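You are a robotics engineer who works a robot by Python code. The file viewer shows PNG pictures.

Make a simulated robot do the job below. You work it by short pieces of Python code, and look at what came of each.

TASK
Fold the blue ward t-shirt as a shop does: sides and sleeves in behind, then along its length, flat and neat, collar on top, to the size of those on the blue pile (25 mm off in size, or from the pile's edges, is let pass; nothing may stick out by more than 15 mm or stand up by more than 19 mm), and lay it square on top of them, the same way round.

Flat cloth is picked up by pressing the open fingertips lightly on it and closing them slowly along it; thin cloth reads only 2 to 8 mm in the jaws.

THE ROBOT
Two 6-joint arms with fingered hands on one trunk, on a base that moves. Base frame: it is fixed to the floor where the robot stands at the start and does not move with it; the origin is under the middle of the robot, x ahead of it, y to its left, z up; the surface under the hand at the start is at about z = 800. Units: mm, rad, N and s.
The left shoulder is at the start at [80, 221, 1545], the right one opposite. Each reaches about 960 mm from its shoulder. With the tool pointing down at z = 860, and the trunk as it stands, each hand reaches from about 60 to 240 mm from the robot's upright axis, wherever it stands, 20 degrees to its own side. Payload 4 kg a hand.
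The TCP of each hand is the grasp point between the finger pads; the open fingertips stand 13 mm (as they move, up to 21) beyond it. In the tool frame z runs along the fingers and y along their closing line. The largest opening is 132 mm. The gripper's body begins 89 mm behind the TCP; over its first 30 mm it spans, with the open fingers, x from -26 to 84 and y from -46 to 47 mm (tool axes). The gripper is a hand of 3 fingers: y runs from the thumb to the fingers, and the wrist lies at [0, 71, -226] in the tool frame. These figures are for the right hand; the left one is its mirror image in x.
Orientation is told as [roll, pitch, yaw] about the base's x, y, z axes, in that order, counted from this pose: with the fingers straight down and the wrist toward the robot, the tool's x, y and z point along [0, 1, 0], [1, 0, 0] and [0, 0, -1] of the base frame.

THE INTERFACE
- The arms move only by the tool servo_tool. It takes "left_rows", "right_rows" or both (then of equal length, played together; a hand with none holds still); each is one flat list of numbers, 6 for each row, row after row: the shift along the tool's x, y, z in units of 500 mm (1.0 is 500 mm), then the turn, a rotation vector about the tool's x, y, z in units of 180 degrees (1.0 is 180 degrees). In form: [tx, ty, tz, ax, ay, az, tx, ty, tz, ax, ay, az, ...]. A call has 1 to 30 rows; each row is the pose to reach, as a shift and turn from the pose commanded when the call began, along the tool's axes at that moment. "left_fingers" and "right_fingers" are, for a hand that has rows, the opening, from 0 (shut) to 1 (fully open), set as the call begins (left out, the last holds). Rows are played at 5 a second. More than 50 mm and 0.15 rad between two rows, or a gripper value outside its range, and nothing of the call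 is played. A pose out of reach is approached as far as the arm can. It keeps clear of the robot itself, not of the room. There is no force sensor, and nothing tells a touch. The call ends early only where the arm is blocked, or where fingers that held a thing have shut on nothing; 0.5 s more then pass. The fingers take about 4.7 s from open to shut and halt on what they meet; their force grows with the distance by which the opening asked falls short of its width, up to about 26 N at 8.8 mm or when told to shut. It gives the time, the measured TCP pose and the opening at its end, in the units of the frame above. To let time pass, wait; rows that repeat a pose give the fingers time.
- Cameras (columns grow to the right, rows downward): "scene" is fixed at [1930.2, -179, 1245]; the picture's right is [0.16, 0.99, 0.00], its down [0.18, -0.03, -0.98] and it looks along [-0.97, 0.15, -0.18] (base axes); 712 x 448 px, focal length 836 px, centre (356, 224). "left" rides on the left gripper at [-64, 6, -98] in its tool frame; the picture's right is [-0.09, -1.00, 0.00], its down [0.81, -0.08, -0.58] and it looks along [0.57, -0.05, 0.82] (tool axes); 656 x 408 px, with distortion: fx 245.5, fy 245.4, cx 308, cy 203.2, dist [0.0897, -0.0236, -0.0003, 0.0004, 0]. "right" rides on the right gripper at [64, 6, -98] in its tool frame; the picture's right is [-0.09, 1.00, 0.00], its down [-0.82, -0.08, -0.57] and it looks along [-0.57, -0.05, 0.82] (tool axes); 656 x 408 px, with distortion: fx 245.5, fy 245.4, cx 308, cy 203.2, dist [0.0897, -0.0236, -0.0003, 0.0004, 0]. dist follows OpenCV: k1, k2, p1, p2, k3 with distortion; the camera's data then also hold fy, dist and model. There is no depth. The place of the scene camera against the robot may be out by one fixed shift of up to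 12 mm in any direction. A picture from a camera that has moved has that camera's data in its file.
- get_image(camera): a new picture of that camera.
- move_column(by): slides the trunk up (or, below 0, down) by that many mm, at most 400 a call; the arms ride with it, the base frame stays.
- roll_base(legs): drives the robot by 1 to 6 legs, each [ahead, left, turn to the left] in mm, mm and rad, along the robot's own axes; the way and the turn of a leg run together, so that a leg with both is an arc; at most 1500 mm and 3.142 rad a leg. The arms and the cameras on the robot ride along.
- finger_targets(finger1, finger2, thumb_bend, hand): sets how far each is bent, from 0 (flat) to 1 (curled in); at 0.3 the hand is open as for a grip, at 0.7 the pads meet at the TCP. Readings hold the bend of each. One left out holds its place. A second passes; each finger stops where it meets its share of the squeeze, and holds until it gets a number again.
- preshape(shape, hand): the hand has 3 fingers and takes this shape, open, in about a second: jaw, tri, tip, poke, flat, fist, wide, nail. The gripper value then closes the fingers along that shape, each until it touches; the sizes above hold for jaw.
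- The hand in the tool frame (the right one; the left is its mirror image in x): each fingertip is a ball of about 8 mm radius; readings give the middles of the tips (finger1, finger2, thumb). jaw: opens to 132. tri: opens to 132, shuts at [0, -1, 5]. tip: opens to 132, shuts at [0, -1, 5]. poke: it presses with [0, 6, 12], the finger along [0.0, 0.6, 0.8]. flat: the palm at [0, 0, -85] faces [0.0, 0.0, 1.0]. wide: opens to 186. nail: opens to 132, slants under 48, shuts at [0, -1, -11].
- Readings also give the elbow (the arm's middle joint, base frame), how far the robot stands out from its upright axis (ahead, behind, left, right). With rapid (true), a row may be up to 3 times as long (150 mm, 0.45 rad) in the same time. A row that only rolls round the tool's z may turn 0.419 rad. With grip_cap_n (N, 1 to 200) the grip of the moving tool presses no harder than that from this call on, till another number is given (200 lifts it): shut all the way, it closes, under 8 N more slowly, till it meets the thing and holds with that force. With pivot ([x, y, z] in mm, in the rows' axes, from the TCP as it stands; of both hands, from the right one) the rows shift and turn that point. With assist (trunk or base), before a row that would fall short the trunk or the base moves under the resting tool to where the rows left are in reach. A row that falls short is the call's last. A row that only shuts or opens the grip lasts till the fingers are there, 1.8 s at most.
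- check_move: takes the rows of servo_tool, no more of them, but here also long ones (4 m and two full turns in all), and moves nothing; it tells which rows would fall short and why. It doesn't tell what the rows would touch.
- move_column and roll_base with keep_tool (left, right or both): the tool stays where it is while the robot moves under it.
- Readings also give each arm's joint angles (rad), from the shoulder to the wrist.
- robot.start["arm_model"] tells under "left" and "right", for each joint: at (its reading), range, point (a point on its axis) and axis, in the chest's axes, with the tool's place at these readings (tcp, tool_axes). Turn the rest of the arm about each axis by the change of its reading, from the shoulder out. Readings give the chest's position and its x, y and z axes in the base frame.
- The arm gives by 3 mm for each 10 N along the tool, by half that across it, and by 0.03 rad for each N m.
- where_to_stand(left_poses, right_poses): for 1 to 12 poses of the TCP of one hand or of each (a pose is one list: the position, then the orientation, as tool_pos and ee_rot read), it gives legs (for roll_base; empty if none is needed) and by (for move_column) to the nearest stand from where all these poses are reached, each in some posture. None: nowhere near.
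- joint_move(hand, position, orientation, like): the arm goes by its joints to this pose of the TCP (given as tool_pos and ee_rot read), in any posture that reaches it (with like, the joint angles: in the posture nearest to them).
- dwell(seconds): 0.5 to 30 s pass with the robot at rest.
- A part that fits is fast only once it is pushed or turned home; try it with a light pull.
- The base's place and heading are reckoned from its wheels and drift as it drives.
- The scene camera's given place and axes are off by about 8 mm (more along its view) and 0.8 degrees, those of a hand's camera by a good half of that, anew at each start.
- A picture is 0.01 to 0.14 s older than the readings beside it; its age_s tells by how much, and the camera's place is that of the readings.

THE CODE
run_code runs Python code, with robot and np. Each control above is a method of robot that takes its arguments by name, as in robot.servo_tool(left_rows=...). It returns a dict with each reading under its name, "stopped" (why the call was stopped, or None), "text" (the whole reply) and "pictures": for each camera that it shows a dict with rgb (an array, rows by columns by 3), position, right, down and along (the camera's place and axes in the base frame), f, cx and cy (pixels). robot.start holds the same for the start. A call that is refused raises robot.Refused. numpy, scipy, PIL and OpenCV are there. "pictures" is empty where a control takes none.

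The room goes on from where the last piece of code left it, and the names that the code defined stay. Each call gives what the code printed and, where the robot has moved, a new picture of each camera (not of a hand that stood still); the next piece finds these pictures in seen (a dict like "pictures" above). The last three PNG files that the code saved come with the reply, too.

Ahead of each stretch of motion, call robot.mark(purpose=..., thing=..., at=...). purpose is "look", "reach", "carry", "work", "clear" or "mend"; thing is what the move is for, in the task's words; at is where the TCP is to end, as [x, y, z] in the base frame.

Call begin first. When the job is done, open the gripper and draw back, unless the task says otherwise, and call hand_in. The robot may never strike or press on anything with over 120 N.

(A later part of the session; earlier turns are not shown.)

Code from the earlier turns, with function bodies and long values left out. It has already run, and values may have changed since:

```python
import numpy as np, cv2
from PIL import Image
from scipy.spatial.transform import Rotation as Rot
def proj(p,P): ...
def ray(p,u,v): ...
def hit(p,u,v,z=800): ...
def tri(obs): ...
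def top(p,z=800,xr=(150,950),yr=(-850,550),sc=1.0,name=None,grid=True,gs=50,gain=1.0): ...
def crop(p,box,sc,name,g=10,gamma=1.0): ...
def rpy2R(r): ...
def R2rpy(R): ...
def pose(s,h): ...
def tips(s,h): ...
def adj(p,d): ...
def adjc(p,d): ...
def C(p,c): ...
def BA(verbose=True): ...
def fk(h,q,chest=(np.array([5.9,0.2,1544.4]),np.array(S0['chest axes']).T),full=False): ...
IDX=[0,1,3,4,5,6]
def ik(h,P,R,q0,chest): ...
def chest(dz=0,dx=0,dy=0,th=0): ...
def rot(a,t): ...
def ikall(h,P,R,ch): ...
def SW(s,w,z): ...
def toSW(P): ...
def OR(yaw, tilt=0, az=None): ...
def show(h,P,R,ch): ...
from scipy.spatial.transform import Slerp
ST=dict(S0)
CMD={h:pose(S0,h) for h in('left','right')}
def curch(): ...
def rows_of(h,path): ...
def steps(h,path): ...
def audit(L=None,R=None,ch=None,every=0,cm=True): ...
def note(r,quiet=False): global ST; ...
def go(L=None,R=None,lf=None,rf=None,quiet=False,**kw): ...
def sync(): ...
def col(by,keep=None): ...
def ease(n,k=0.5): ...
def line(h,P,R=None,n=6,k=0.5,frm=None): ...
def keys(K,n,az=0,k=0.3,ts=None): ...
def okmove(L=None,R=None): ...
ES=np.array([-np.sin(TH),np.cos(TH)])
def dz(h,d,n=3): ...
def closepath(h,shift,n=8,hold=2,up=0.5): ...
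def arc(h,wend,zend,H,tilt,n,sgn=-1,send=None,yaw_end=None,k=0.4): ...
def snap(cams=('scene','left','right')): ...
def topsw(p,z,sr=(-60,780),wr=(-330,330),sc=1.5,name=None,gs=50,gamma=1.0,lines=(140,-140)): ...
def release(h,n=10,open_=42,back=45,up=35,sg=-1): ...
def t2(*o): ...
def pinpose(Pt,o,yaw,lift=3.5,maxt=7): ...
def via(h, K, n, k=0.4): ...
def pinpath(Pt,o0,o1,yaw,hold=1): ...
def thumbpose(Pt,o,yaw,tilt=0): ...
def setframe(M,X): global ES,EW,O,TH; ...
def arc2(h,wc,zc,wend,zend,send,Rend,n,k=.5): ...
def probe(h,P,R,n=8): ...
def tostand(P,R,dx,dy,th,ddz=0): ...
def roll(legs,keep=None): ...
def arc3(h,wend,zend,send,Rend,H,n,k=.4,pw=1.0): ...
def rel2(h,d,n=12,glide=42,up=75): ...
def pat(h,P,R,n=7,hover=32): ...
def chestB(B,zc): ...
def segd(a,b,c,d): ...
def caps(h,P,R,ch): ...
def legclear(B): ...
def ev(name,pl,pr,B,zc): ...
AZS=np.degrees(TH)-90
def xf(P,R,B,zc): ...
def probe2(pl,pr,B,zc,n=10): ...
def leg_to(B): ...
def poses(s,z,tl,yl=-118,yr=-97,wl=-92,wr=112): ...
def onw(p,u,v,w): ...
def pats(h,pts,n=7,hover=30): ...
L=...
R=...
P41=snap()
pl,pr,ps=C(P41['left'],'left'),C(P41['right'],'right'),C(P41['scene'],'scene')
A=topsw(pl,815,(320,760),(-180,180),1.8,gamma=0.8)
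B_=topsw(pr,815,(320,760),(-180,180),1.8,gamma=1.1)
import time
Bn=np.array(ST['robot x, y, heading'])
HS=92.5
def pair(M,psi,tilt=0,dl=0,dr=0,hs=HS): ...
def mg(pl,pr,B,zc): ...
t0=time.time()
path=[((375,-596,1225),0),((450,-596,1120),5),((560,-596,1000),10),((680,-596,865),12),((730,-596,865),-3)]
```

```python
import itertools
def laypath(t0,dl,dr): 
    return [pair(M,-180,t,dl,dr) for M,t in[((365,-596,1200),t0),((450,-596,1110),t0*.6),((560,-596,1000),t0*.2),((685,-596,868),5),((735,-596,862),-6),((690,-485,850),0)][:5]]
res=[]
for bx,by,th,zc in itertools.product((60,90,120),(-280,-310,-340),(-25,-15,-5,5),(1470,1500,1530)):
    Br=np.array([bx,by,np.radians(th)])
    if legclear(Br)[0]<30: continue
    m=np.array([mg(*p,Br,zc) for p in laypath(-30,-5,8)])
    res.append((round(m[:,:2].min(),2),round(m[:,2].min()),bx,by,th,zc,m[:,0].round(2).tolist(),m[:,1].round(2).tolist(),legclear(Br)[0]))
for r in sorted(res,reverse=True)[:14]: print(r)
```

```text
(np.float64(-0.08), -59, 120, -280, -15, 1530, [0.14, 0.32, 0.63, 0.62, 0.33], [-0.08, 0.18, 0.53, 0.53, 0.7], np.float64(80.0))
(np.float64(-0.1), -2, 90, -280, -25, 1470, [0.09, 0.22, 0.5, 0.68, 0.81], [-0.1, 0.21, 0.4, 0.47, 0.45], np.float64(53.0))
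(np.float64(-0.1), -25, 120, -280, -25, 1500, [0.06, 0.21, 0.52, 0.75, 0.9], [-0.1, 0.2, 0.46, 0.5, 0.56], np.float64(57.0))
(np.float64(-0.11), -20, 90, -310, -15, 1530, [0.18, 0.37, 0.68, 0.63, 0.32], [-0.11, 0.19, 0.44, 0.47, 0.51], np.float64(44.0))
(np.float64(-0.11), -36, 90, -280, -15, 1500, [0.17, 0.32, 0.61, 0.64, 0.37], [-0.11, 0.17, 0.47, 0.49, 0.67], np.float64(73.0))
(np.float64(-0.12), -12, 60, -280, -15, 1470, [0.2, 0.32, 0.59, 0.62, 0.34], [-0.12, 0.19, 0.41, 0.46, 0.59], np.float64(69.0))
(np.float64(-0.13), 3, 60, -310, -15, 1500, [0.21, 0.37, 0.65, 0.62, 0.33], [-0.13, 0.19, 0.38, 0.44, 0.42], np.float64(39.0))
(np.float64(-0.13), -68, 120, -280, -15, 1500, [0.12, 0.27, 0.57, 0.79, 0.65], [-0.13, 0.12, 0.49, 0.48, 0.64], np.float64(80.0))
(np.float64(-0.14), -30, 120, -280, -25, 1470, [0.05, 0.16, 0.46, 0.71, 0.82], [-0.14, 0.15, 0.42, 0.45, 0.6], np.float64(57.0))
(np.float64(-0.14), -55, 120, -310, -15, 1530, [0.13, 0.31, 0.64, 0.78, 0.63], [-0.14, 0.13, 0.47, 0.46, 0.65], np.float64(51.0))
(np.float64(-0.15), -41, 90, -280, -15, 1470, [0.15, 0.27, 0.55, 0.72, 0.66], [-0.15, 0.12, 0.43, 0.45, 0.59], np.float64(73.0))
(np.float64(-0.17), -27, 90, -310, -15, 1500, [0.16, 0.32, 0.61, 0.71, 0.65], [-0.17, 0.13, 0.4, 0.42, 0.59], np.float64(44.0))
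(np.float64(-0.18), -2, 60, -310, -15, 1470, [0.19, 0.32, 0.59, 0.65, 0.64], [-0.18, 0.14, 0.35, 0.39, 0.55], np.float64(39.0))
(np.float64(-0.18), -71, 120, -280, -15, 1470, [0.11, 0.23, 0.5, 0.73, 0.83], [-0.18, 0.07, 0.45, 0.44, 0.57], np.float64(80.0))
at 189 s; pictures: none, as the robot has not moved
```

```python
print(IDX,[j['range'] for j in robot.start['arm_model']['right']['joints']] if 'joints' in robot.start['arm_model']['right'] else robot.start['arm_model']['right'].keys())
for B in[(90,-300,-18),(70,-290,-20)]:
  Br=np.array([B[0],B[1],np.radians(B[2])]);print(B,legclear(Br))
  for t in(0,-10,-20,-30):
    for dr in(0,8):
        ev(f'{t} {dr}',*pair((365,-596,1198),-180,t,-5,dr),Br,1587)
```

```text
[0, 1, 3, 4, 5, 6] dict_keys(['at', 'range', 'point', 'axis', 'slides', 'tcp', 'tool_axes'])
(90, -300, -18) [ 46. 367.]
0 0        mL 0.03 mR 0.05 gap 55 qL [-1.11  0.18  2.12 -0.75 -1.98 -2.23] qR [ 0.35 -0.16  2.51  0.42 -1.76  2.68] elL [123. 127.] elR [  54. -213.] z 1226 1211
0 8        mL 0.03 mR 0.07 gap 65 qL [-1.11  0.18  2.12 -0.75 -1.98 -2.23] qR [ 0.38 -0.14  2.5   0.51 -1.81  2.57] elL [123. 127.] elR [  61. -215.] z 1226 1211
-10 0      mL 0.09 mR 0.01 gap 49 qL [-1.2   0.15  2.11 -0.93 -1.91 -2.21] qR [ 0.46 -0.28  2.56  0.56 -1.58  2.58] elL [109. 134.] elR [  16. -191.] z 1222 1216
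-10 8      mL 0.09 mR 0.03 gap 53 qL [-1.2   0.15  2.11 -0.93 -1.91 -2.21] qR [ 0.49 -0.26  2.54  0.66 -1.64  2.46] elL [109. 134.] elR [  24. -194.] z 1222 1215
-20 0      mL 0.16 mR 0.00 gap 33 qL [-1.3   0.12  2.08 -1.12 -1.85 -2.17] qR [ 0.59 -0.4   2.56  0.76 -1.41  2.43] elL [ 97. 143.] elR [ -16. -161.] z 1219 1226
-20 8      mL 0.16 mR 0.02 gap 30 qL [-1.3   0.12  2.08 -1.12 -1.85 -2.17] qR [ 0.61 -0.37  2.55  0.84 -1.5   2.3 ] elL [ 97. 143.] elR [  -6. -164.] z 1219 1224
-30 0      mL 0.21 mR 0.03 gap 10 qL [-1.37  0.09  2.02 -1.29 -1.8  -2.11] qR [ 0.72 -0.5   2.54  0.99 -1.3   2.22] elL [ 89. 152.] elR [ -34. -125.] z 1217 1239
-30 8      mL 0.21 mR 0.05 gap 12 qL [-1.37  0.09  2.02 -1.29 -1.8  -2.11] qR [ 0.74 -0.47  2.52  1.06 -1.4   2.1 ] elL [ 89. 152.] elR [ -24. -130.] z 1217 1235
(70, -290, -20) [ 50. 361.]
0 0        mL 0.05 mR 0.13 gap 55 qL [-1.04  0.2   2.1  -0.73 -1.96 -2.25] qR [ 0.28 -0.08  2.44  0.39 -1.75  2.7 ] elL [132. 125.] elR [  82. -223.] z 1227 1211
0 8        mL 0.05 mR 0.14 gap 65 qL [-1.04  0.2   2.1  -0.73 -1.96 -2.25] qR [ 0.31 -0.07  2.42  0.49 -1.8   2.6 ] elL [132. 125.] elR [  88. -225.] z 1227 1211
-10 0      mL 0.12 mR 0.08 gap 53 qL [-1.13  0.16  2.09 -0.92 -1.89 -2.22] qR [ 0.37 -0.2   2.49  0.53 -1.57  2.62] elL [117. 132.] elR [  42. -208.] z 1224 1212
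-10 8      mL 0.12 mR 0.09 gap 60 qL [-1.13  0.16  2.09 -0.92 -1.89 -2.22] qR [ 0.4  -0.18  2.47  0.62 -1.63  2.5 ] elL [117. 132.] elR [  49. -210.] z 1224 1212
-20 0      mL 0.19 mR 0.06 gap 41 qL [-1.22  0.13  2.06 -1.1  -1.82 -2.18] qR [ 0.48 -0.31  2.51  0.7  -1.39  2.49] elL [104. 141.] elR [   5. -184.] z 1220 1219
-20 8      mL 0.19 mR 0.08 gap 46 qL [-1.22  0.13  2.06 -1.1  -1.82 -2.18] qR [ 0.5  -0.29  2.49  0.79 -1.47  2.36] elL [104. 141.] elR [  14. -187.] z 1220 1217
-30 0      mL 0.24 mR 0.08 gap 22 qL [-1.3   0.1   2.01 -1.27 -1.77 -2.12] qR [ 0.59 -0.42  2.49  0.93 -1.24  2.3 ] elL [ 95. 150.] elR [ -22. -156.] z 1218 1229
-30 8      mL 0.24 mR 0.09 gap 27 qL [-1.3   0.1   2.01 -1.27 -1.77 -2.12] qR [ 0.61 -0.39  2.47  1.   -1.34  2.17] elL [ 95. 150.] elR [ -12. -159.] z 1218 1226
at 189 s; pictures: none, as the robot has not moved
```

```python
res=[]
for bx,by,th in itertools.product((-20,10,40,70),(-220,-250,-280,-310),(-28,-20,-12)):
    Br=np.array([bx,by,np.radians(th)])
    if legclear(Br)[0]<30: continue
    m1=[mg(*pair(M,-180,t,-5,8),Br,1587) for M,t in[((365,-596,1198),-15),((450,-596,1110),-8),((540,-596,1020),0)]]
    for zc in(1440,1400,1360):
        m2=[mg(*pair(M,-180,t,-5,8),Br,zc) for M,t in[((540,-596,990),0),((685,-596,868),8),((735,-596,862),-5)]]
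        m=np.array(m1+m2)
        res.append((float(round(m[:,:2].min(),2)),round(m[:,2].min()),bx,by,th,zc,m[:,0].round(2).tolist(),m[:,1].round(2).tolist(),float(legclear(Br)[0])))
for r in sorted(res,reverse=True)[:14]: print(r)
```

```text
(0.23, 48, 40, -220, -20, 1360, [0.23, 0.47, 0.77, 0.33, 0.64, 0.66], [0.27, 0.6, 0.58, 0.37, 0.46, 0.57], 120.0)
(0.21, 63, 10, -280, -20, 1360, [0.26, 0.51, 0.75, 0.33, 0.51, 0.61], [0.21, 0.46, 0.44, 0.26, 0.36, 0.42], 65.0)
(0.21, 53, 40, -250, -20, 1400, [0.22, 0.47, 0.75, 0.39, 0.62, 0.68], [0.21, 0.55, 0.52, 0.35, 0.44, 0.45], 91.0)
(0.21, 53, 40, -250, -20, 1360, [0.22, 0.47, 0.75, 0.3, 0.57, 0.67], [0.21, 0.55, 0.52, 0.32, 0.39, 0.51], 91.0)
(0.18, 42, 70, -220, -20, 1440, [0.18, 0.43, 0.72, 0.45, 0.56, 0.38], [0.22, 0.56, 0.6, 0.46, 0.54, 0.36], 120.0)
(0.18, 42, 70, -220, -20, 1400, [0.18, 0.43, 0.72, 0.37, 0.69, 0.68], [0.22, 0.56, 0.6, 0.42, 0.48, 0.63], 120.0)
(0.18, 42, 70, -220, -20, 1360, [0.18, 0.43, 0.72, 0.28, 0.64, 0.74], [0.22, 0.56, 0.6, 0.33, 0.44, 0.54], 120.0)
(0.18, 21, 70, -220, -12, 1360, [0.24, 0.48, 0.78, 0.34, 0.62, 0.52], [0.18, 0.5, 0.63, 0.28, 0.43, 0.53], 136.0)
(0.16, 65, 10, -310, -20, 1360, [0.25, 0.51, 0.7, 0.31, 0.45, 0.53], [0.16, 0.4, 0.38, 0.22, 0.3, 0.42], 36.0)
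(0.16, 65, -20, -310, -12, 1360, [0.35, 0.59, 0.68, 0.41, 0.49, 0.34], [0.16, 0.4, 0.39, 0.22, 0.3, 0.42], 51.0)
(0.16, 63, 40, -280, -28, 1360, [0.16, 0.43, 0.71, 0.24, 0.49, 0.55], [0.22, 0.46, 0.45, 0.27, 0.37, 0.34], 55.0)
(0.16, 47, 70, -250, -20, 1440, [0.17, 0.42, 0.71, 0.43, 0.68, 0.68], [0.16, 0.51, 0.54, 0.41, 0.47, 0.55], 90.0)
(0.16, 47, 70, -250, -20, 1400, [0.17, 0.42, 0.71, 0.35, 0.63, 0.74], [0.16, 0.51, 0.54, 0.37, 0.42, 0.54], 90.0)
(0.16, 47, 70, -250, -20, 1360, [0.17, 0.42, 0.71, 0.26, 0.59, 0.67], [0.16, 0.51, 0.54, 0.33, 0.38, 0.48], 90.0)
at 189 s; pictures: none, as the robot has not moved
```

```python
gl=thumbpose(SW(366+30,-80,815.6),26,-112,-6.5); gr=thumbpose(SW(373+29,100,815.6),26,-97,-6.5)
def tipsof(g,o): 
    return [ (toSW((g[0]+g[1]@np.array(t))[:2]).round(1).tolist(),round((g[0]+g[1]@np.array(t))[2]-8,1)) for t in([12,o/2+8,5.2],[-12,o/2+8,5.2],[0,-o/2-9,4.2])]
print(tipsof(gl,26));print(tipsof(gr,26))
def hop(h,g,top_=858,n=10):
    p,Q=CMD[h];P,R=g
    a=p+(P-p)*.05;a[2]=top_-12;m=(p+P)/2;m[2]=top_;b=p+(P-p)*.98;b[2]=top_-12
    Rm=Slerp([0,1],Rot.from_matrix([Q,R]))(.5).as_matrix()
    return via(h,[(a,Q),(m,Rm),(b,R),(P,R)],n,k=.9)
L=hop('left',gl);R=hop('right',gr)
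audit(L,R,cm=False);ev('pinch',gl,gr,Bn,1362)
robot.mark(purpose='reach',thing='folded end of the blue t-shirt',at=gr[0].tolist())
if okmove(L,R): go(L,R,lf=26,rf=26)
P42=snap()
Image.fromarray(np.vstack([P42['left']['rgb'],P42['right']['rgb']])).resize((1312,1632),Image.BICUBIC).save('b.png')
crop(P42['scene'],(300,260,460,360),8,'a.png',g=0)
for h in('left','right'): print(h,[ (toSW(t[:2]).round(1),round(t[2]-8,1)) for t in tips(ST,h)])
```

```text
[([351.8, -78.1], np.float64(801.7)), ([357.3, -101.5], np.float64(801.7)), ([396.0, -80.0], np.float64(807.6))]
[([359.8, 113.2], np.float64(801.7)), ([359.1, 89.3], np.float64(801.7)), ([402.0, 100.0], np.float64(807.6))]
left 10 step 22.0 0.033 min margin 0.12 at 4 max dq 0.07
right 10 step 20.8 0.030 min margin 0.46 at 5 max dq 0.07
pinch      mL 0.19 mR 0.53 gap -29 qL [-1.02  0.33  1.39 -0.82 -1.81 -1.55] qR [ 0.23  0.19  1.59  0.76 -1.48  1.96] elL [158.  86.] elR [ 181. -246.] z 1021 1002
t 191.8 stopped None chest [15.7, -4.1, 1362.4] base [16.0, -7.2, 0.446]
  left [454.2  41.3 819.1] err [-0.  -1.7  1.8] [ 0.002 -0.004 -0.002] w 25.4 tips [[20.6, 6.2], [21.0, 4.6], [-21.6, 3.8]] low [802.5 804.1 809.8]
  right [638.7  19.  818.8] err [ 0.  -1.3  1.5] [ 0.003 -0.005  0.001] w 25.2 tips [[21.1, 5.8], [20.8, 5.8], [-21.8, 4.6]] low [802.6 802.6 808.8]
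left [(array([ 356.1, -101.1]), np.float64(802.5)), (array([349.9, -77.6]), np.float64(804.1)), (array([393.9, -80. ]), np.float64(809.8))]
right [(array([358.5, 113.6]), np.float64(802.6)), (array([358. ,  89.1]), np.float64(802.6)), (array([400.5, 100.7]), np.float64(808.8))]
at 192 s; pictures: scene, right, left, b.png, a.png
```

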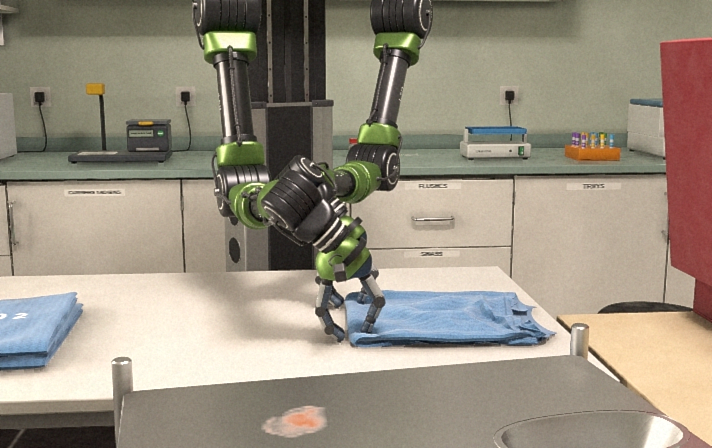

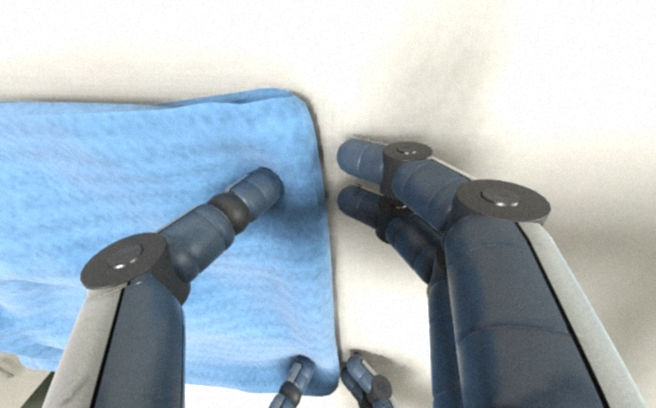

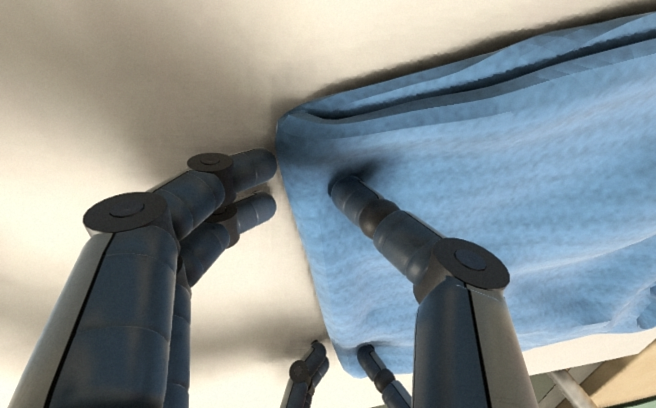

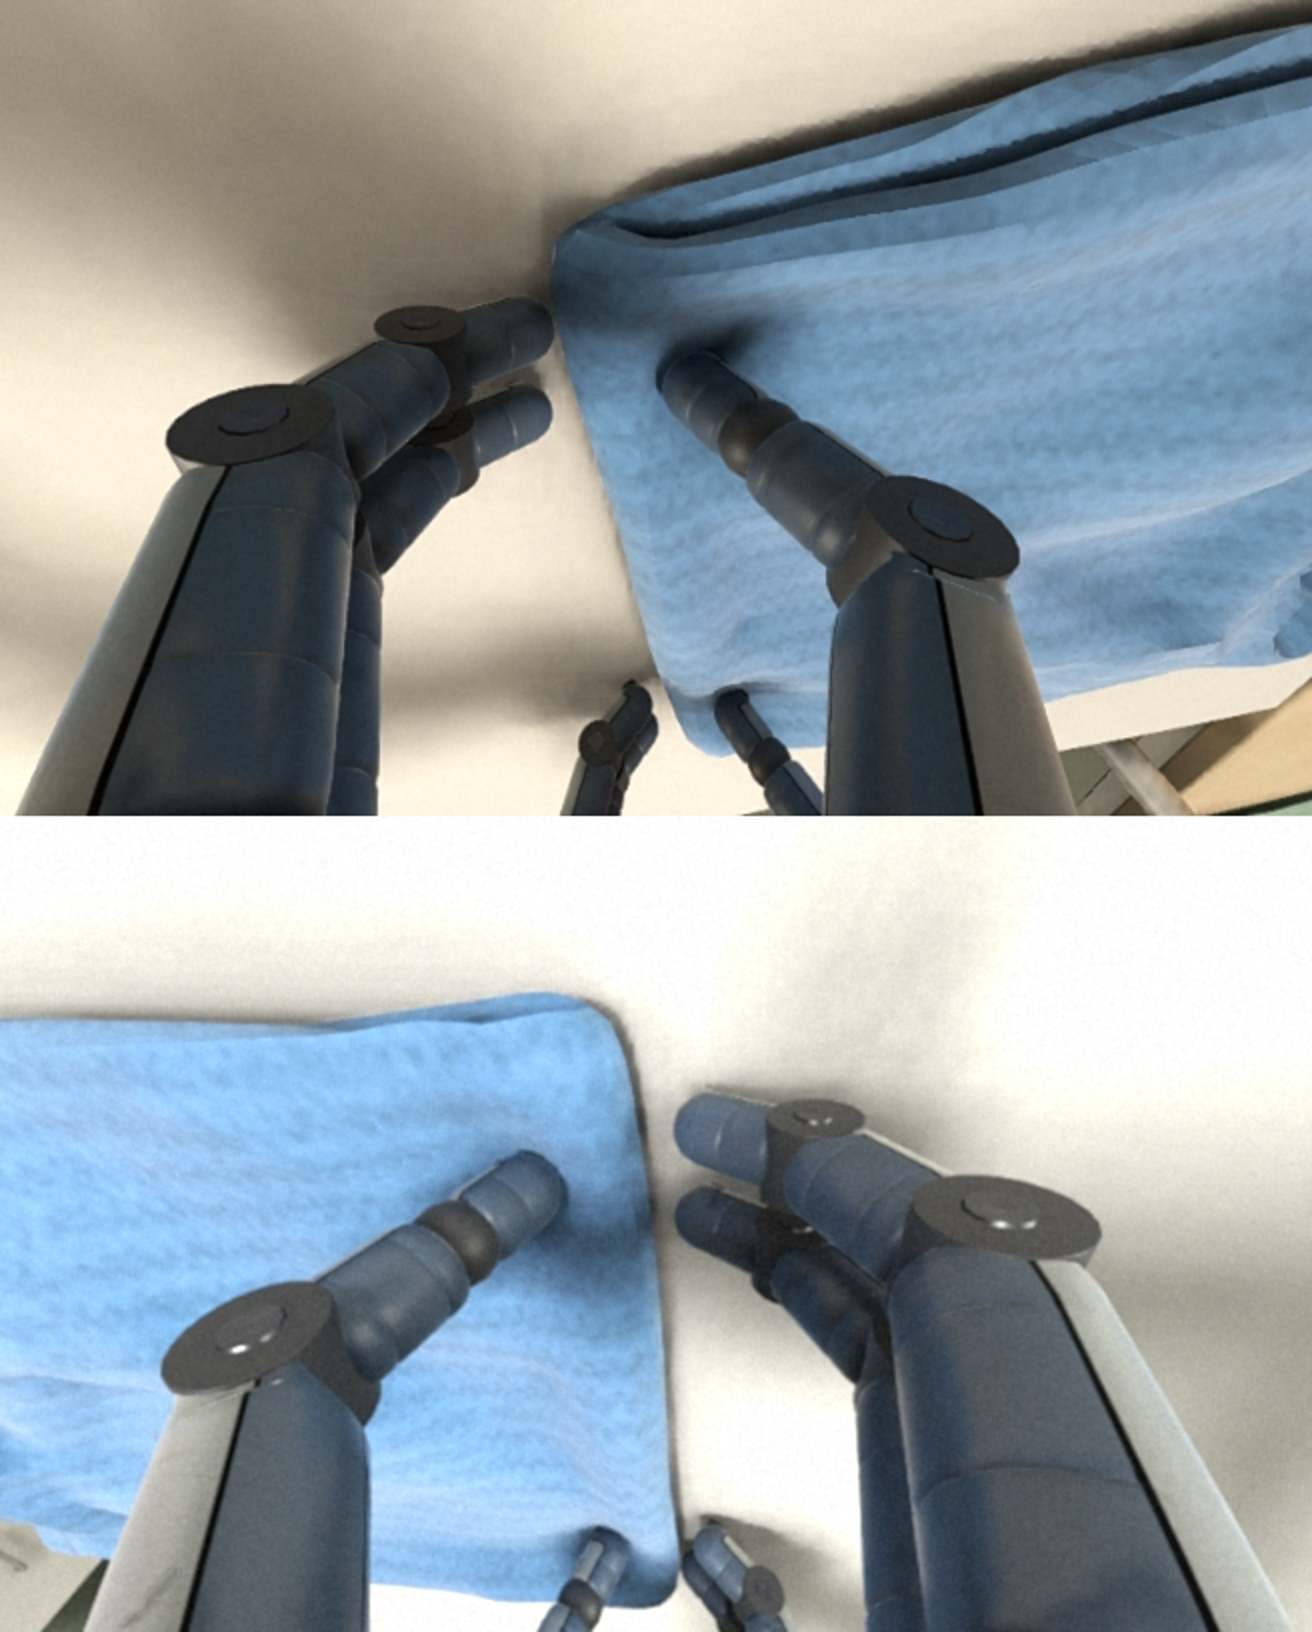

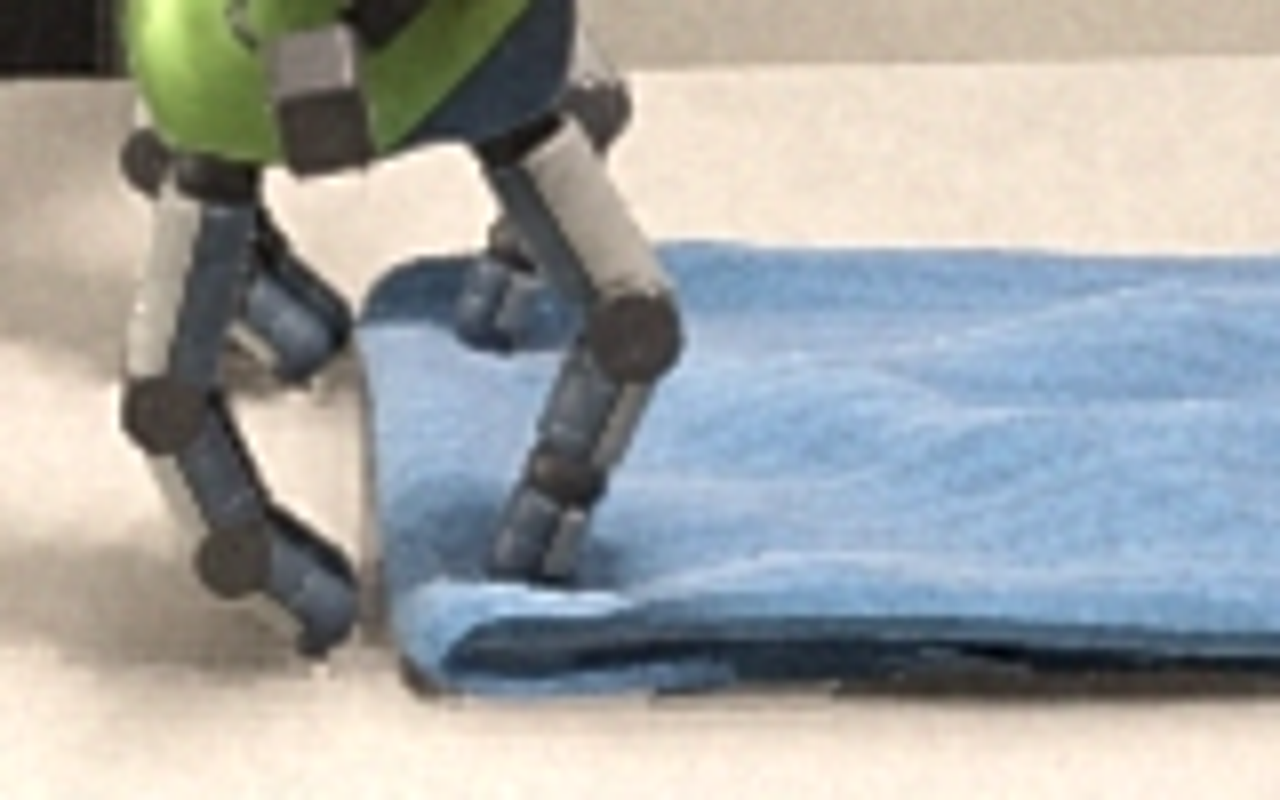

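```python
robot.mark(purpose='work',thing='pinch the folded end of the blue t-shirt',at=SW(394,100,818).tolist())
L=[(p+[0,0,-1.4]+np.array([*ES,0])*1.5,Q) for p,Q in closepath('left',-13,n=5,hold=2,up=0.6)]
R=[(p+[0,0,-0.8]+np.array([*ES,0])*1.0,Q) for p,Q in closepath('right',-13,n=5,hold=2,up=0.6)]
go(L,R,lf=0,rf=0)
P43=snap()
Image.fromarray(np.vstack([P43['left']['rgb'],P43['right']['rgb']])).resize((1312,1632),Image.BICUBIC).save('b.png')
crop(P43['scene'],(300,260,460,360),8,'a.png',g=0)
for h in('left','right'): print(h,[ (toSW(t[:2]).round(1),round(t[2]-8,1)) for t in tips(ST,h)])
```

```text
t 194.0 stopped None chest [15.9, -4.0, 1362.2] base [16.0, -7.2, 0.446]
  left [460.2  54.7 818.8] err [ 0.9 -1.8  2.3] [ 0.    -0.003 -0.001] w 2.6 tips [[4.1, 5.2], [3.7, 4.4], [-12.7, 2.7]] low [805.1 806.  809.6]
  right [640.3  32.7 818.1] err [-0.1 -1.4  1. ] [ 0.003 -0.005 -0.001] w 3.5 tips [[2.1, 4.6], [0.9, 3.3], [-11.5, 1.0]] low [805.3 806.7 810.5]
left [(array([386.1, -93.6]), np.float64(805.1)), (array([380.9, -70.4]), np.float64(806.0)), (array([399.3, -78.2]), np.float64(809.6))]
right [(array([390.9, 111.9]), np.float64(805.3)), (array([391.3,  87.6]), np.float64(806.7)), (array([403.7, 100.6]), np.float64(810.5))]
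at 194 s; pictures: scene, right, left, b.png, a.png
```

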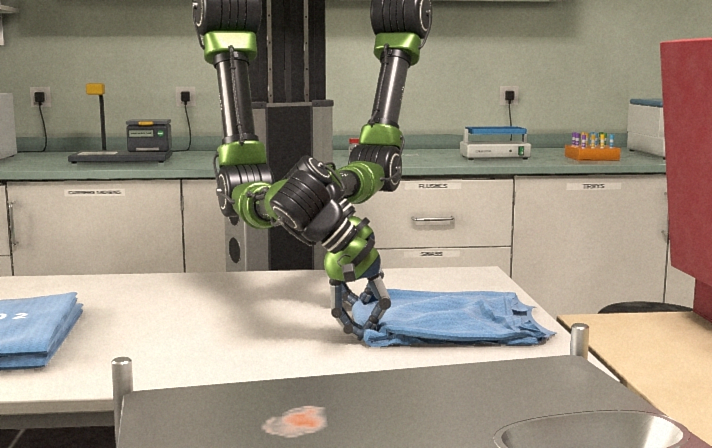

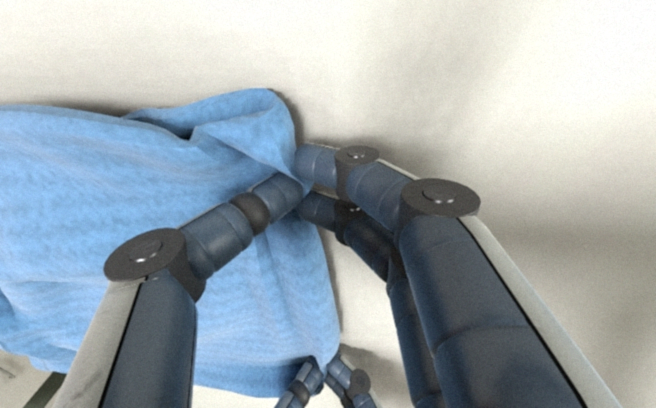

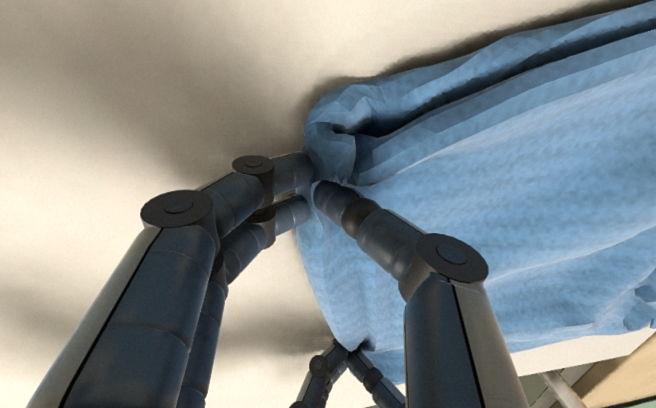

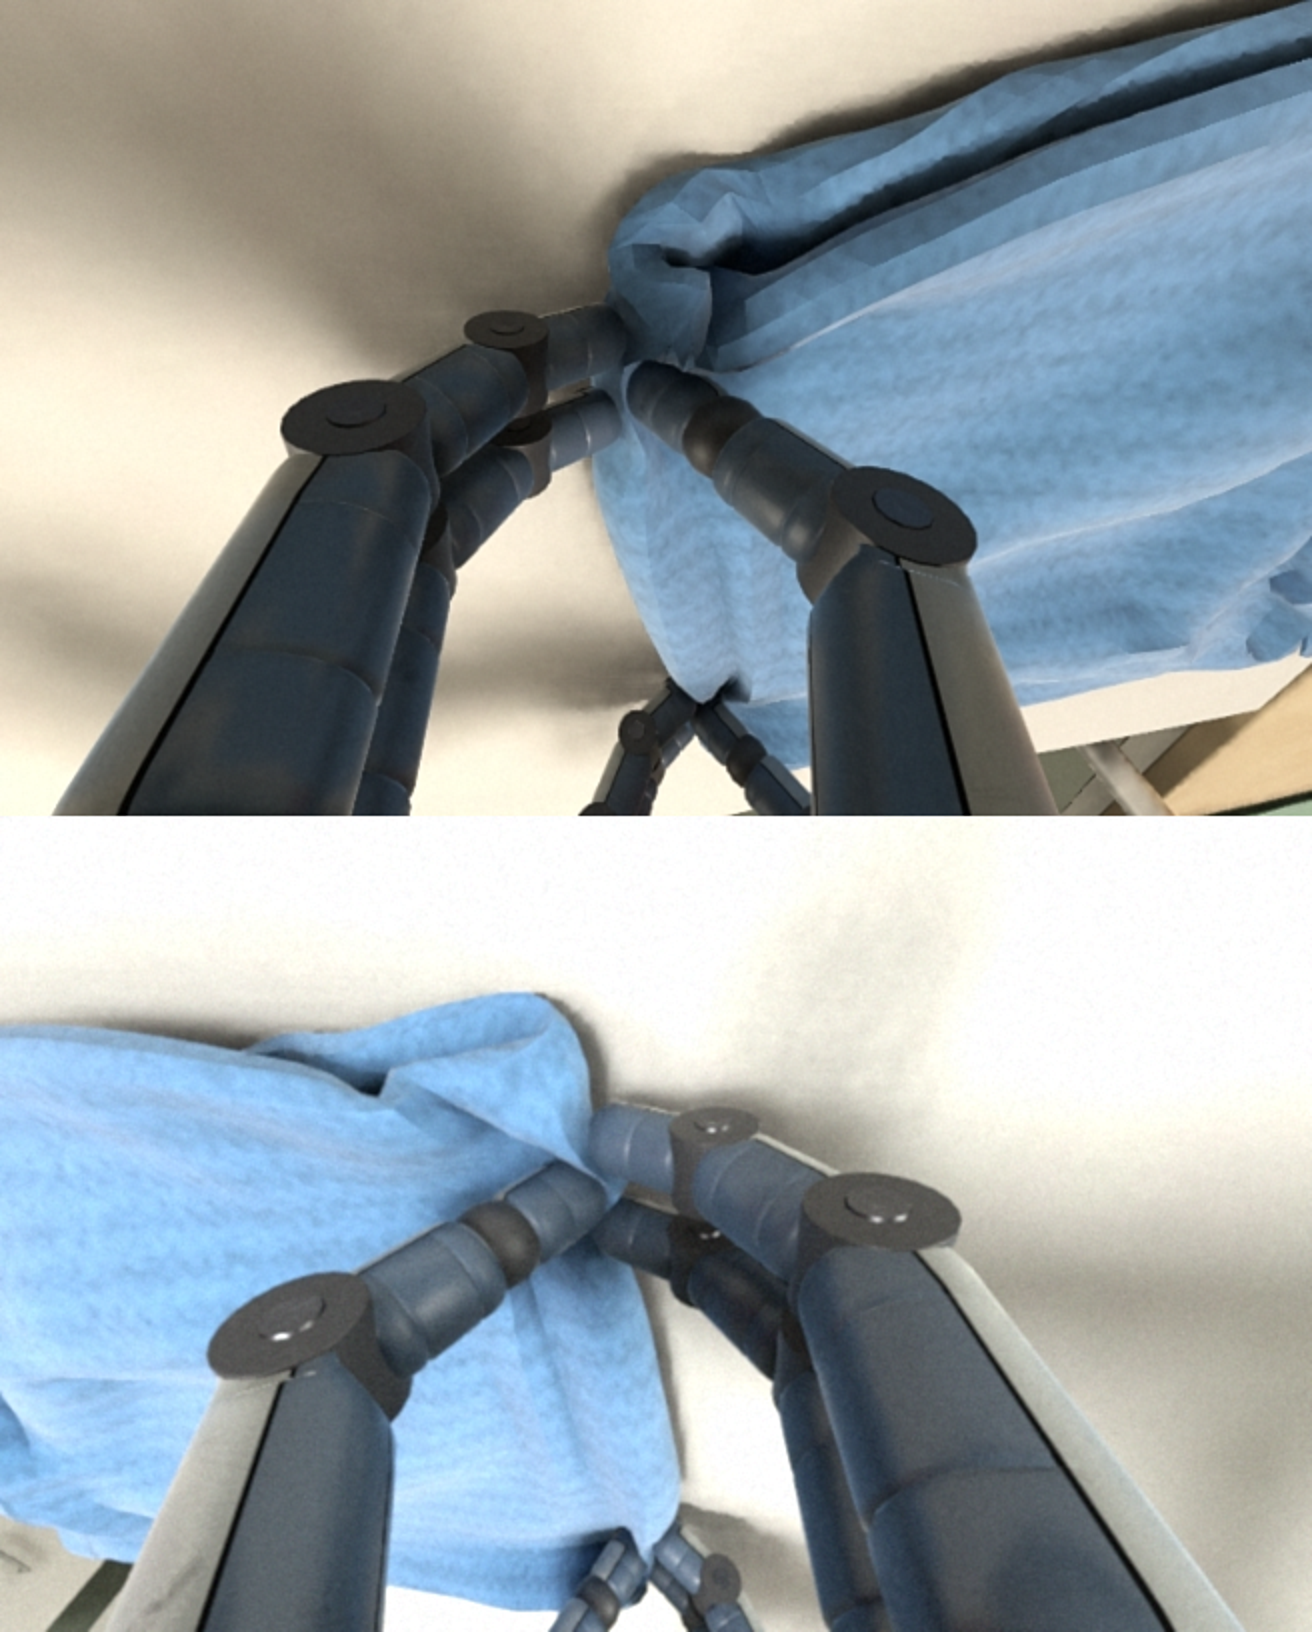

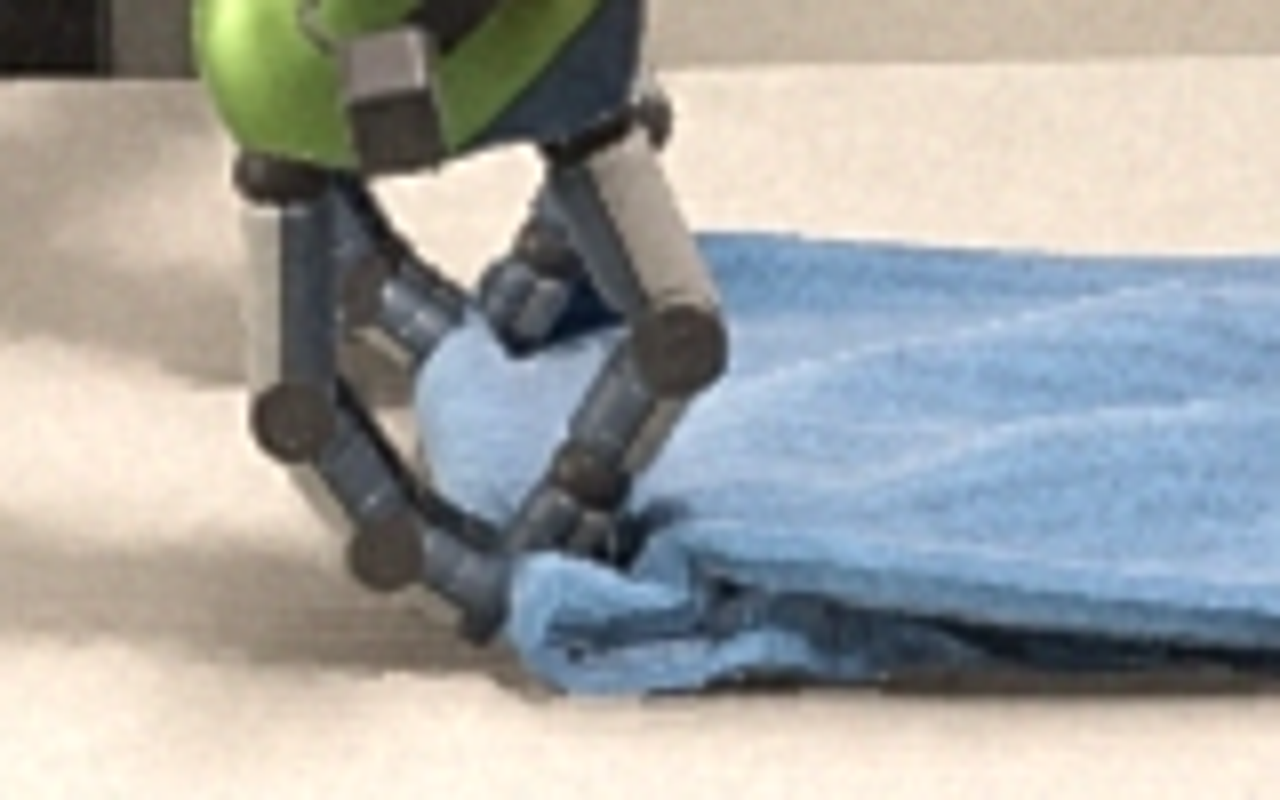

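```python
robot.mark(purpose='carry',thing='folded blue t-shirt to the blue pile',at=[365,-688,1198])
col(90)
P44=snap()
Image.fromarray(np.vstack([P44['left']['rgb'],P44['right']['rgb']])).resize((1312,1632),Image.BICUBIC).save('b.png')
crop(P44['scene'],(300,220,580,360),5,'a.png',g=0)
print(ST['trunk travel left (down, up)'])
```

```text
t 195.8 stopped None chest [16.5, -3.9, 1452.3] base [16.0, -7.2, 0.446]
  left [458.7  54.8 905.4] err [0. 0. 0.] [0. 0. 0.] w 2.1 tips [[2.2, 4.4], [2.6, 3.8], [-9.2, 0.7]] low [892.8 893.3 897.7]
  right [639.2  32.5 905.3] err [0. 0. 0.] [0. 0. 0.] w 3.1 tips [[2.1, 4.6], [0.9, 3.3], [-11.5, 1.0]] low [892.5 893.9 897.6]
[-705.0, 135.0]
at 196 s; pictures: scene, right, left, b.png, a.png
```

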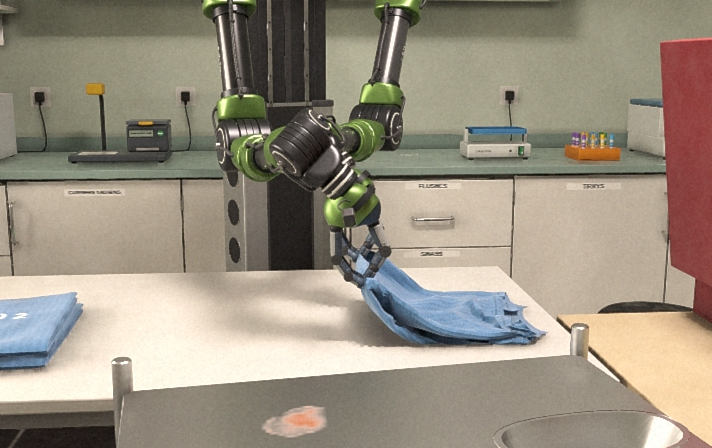

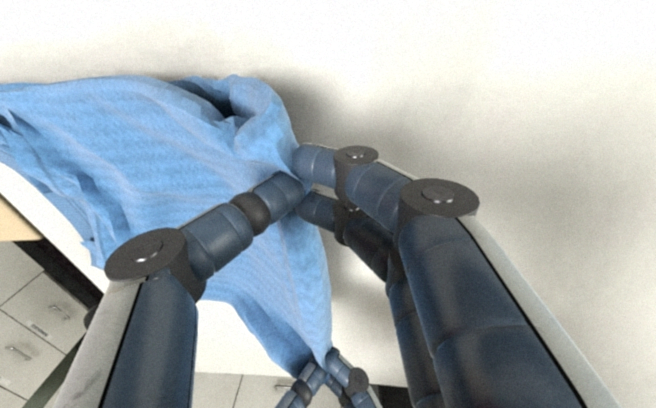

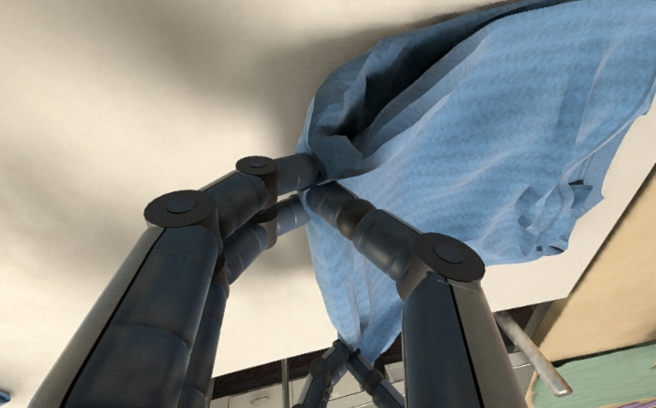

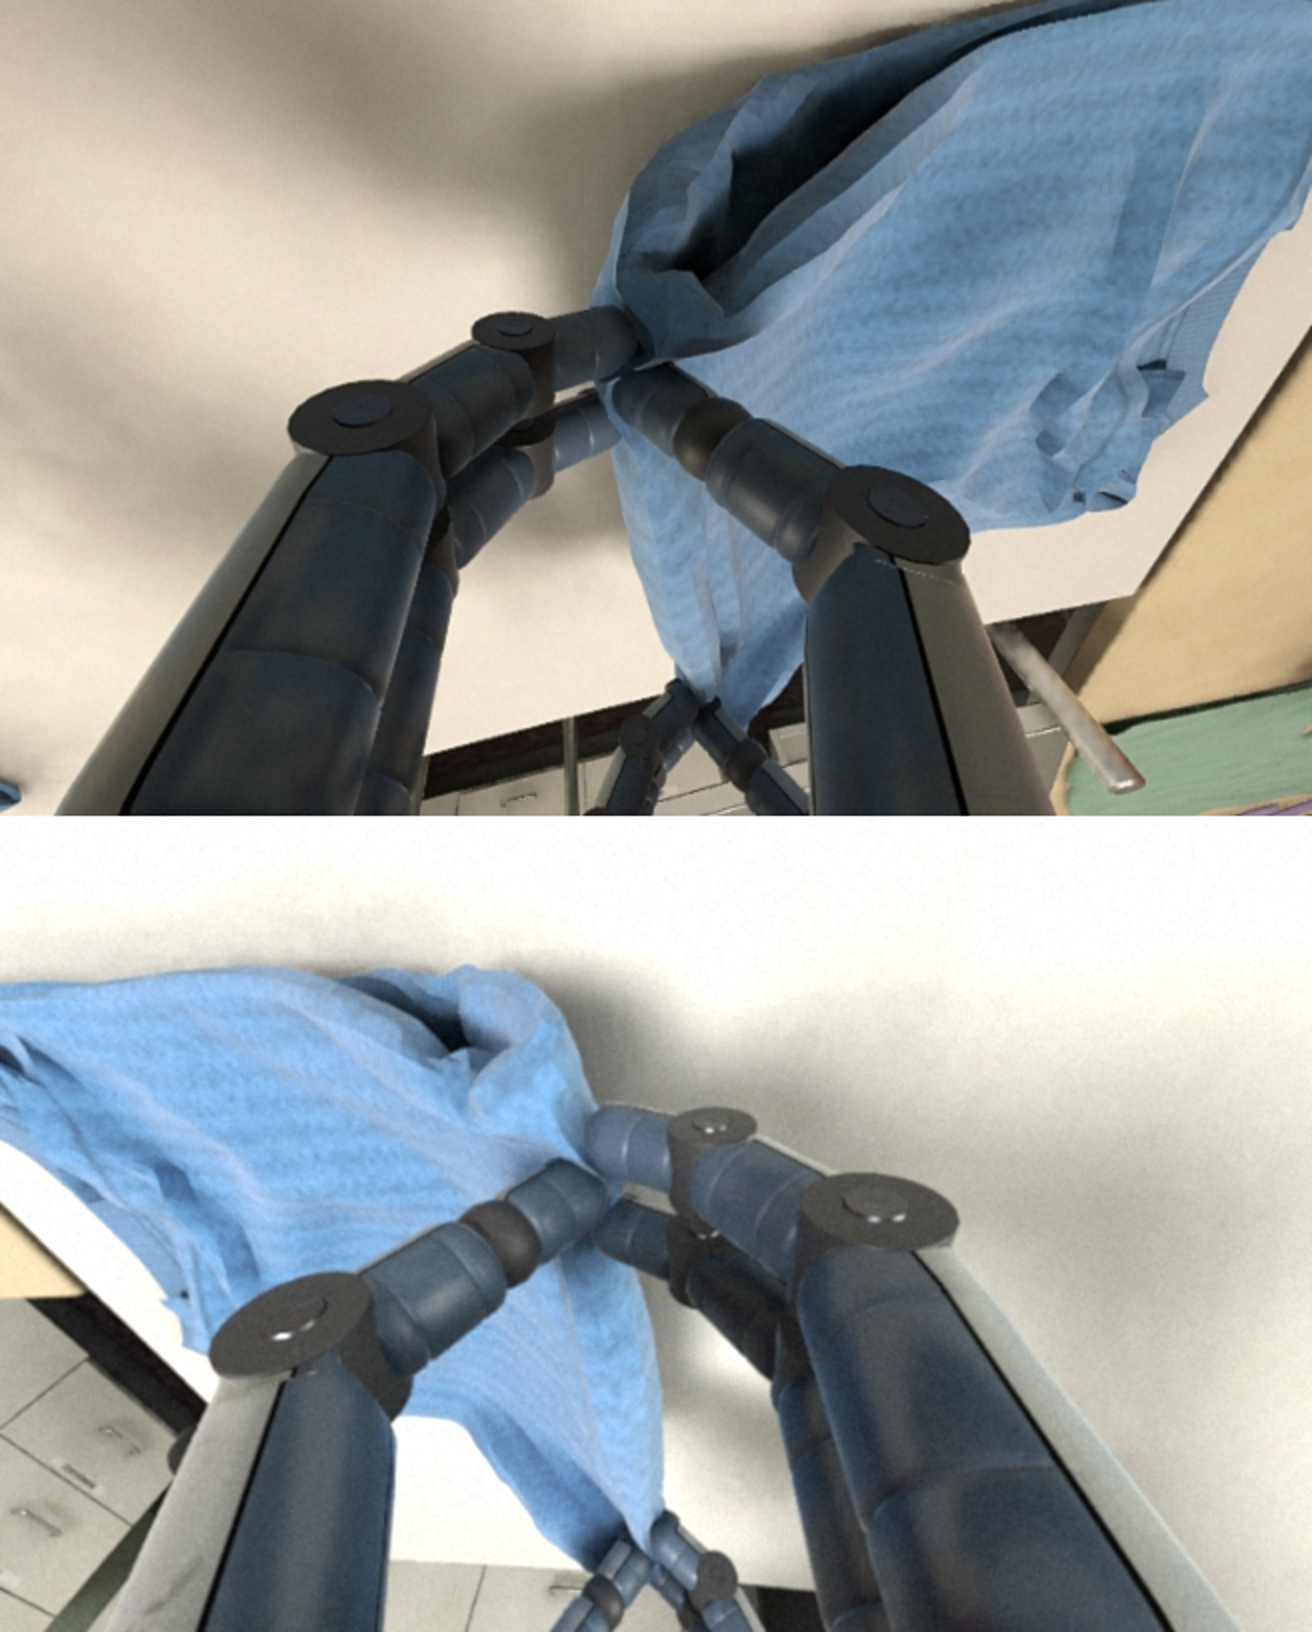

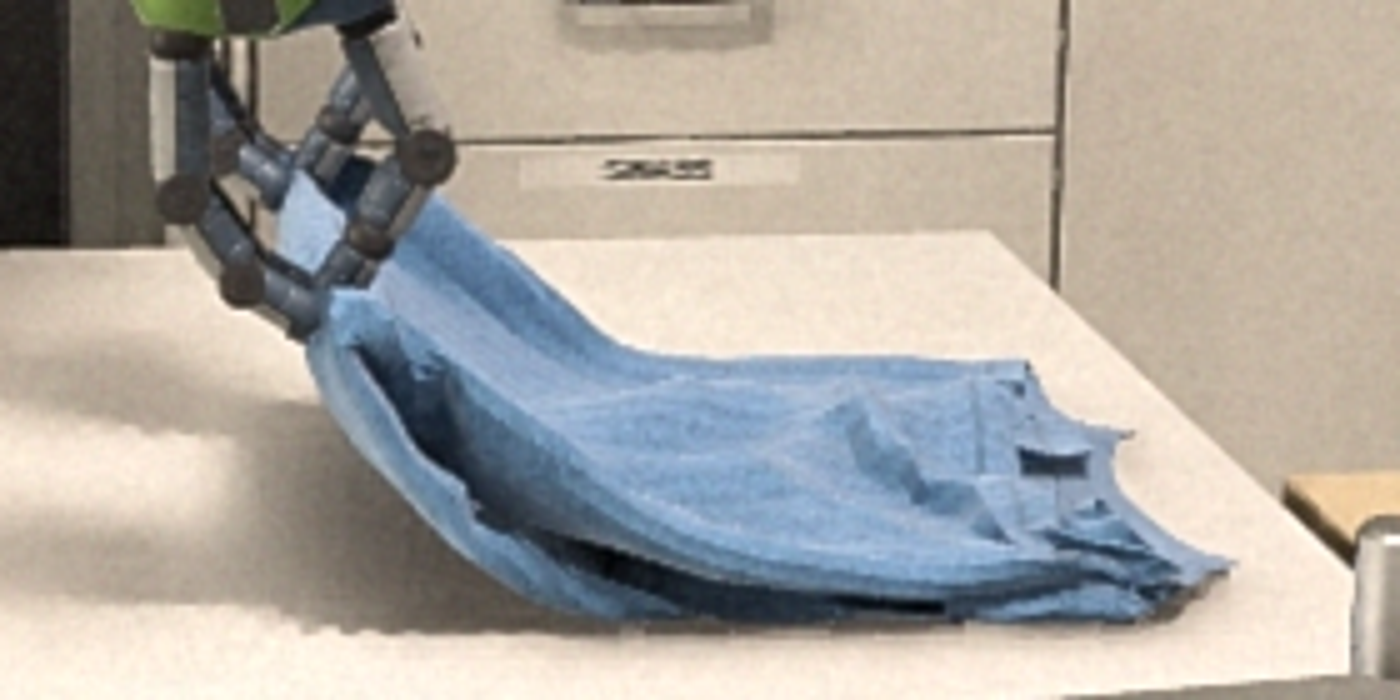

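```python
col(132)
Bp=np.array([40,-250,np.radians(-20)]);zc=ST['chest position'][2]
HS=91.3
el,er=pair((365,-596,1200),-180,-15,-8,6,hs=HS)
el=xf(*el,Bp,zc);er=xf(*er,Bp,zc)
M0=(CMD['left'][0]+CMD['right'][0])/2;M1=(el[0]+er[0])/2
d0=CMD['right'][0]-CMD['left'][0];d1=er[0]-el[0]
a0=np.arctan2(d0[1],d0[0]);a1=np.arctan2(d1[1],d1[0]);print(M0,M1,np.degrees([a0,a1]),np.linalg.norm(d0))
n=13;L=[];R=[]
sl=Slerp([0,1],Rot.from_matrix([CMD['left'][1],el[1]]));sr=Slerp([0,1],Rot.from_matrix([CMD['right'][1],er[1]]))
for t in ease(n,.8):
    t=min(t,1);u=t**1.35;v=1-(1-t)**1.3
    M=M0+(M1-M0)*[u,u,v];a=a0+(a1-a0)*u;e=np.array([np.cos(a),np.sin(a),0])*(np.linalg.norm(d0)/2*(1-u)+HS*u)
    L.append((M-e,sl(u).as_matrix()));R.append((M+e,sr(u).as_matrix()))
audit(L,R,cm=False)
print(ST['left_gripper_width'],ST['right_gripper_width'])
if min(ST['left_gripper_width'],ST['right_gripper_width'])>0.8 and okmove(L,R): go(L,R)
P45=snap()
Image.fromarray(np.vstack([P45['left']['rgb'],P45['right']['rgb']])).resize((1312,1632),Image.BICUBIC).save('b.png')
crop(P45['scene'],(200,60,480,360),4,'a.png',g=0)
```

```text
t 198.3 stopped None chest [17.9, -3.8, 1584.7] base [16.0, -7.2, 0.446]
  left [ 460.    54.8 1037.5] err [0. 0. 0.] [0. 0. 0.] w 2.1 tips [[2.2, 4.4], [2.6, 3.8], [-9.2, 0.7]] low [1024.9 1025.4 1029.8]
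  right [ 641.    32.3 1037.4] err [0. 0. 0.] [0. 0. 0.] w 3.1 tips [[2.1, 4.6], [0.9, 3.3], [-11.5, 1.0]] low [1024.6 1026.  1029.7]
[ 550.5    43.55 1037.45] [ 490.59   -17.462 1200.   ] [ -7.086 -44.446] 182.39314680107913
left 13 step 19.6 0.065 min margin 0.15 at 5 max dq 0.08
right 13 step 24.5 0.068 min margin 0.20 at 12 max dq 0.09
2.1 3.1
t 202.8 stopped None chest [16.4, -4.3, 1584.7] base [16.0, -7.2, 0.446]
  left [ 424.1   47.3 1200.7] err [-1.3  0.8  0.7] [-0.002 -0.     0.005] w 2.0 tips [[2.2, 4.4], [2.6, 3.8], [-9.2, 0.7]] low [1188.3 1188.  1194.4]
  right [ 554.9  -80.1 1200.7] err [-0.9  1.3  0.7] [-0.002  0.001  0.002] w 2.9 tips [[2.1, 4.6], [0.0, 4.0], [-9.8, 0.5]] low [1188.  1188.5 1194.7]
at 204 s; pictures: scene, right, left, b.png, a.png
```

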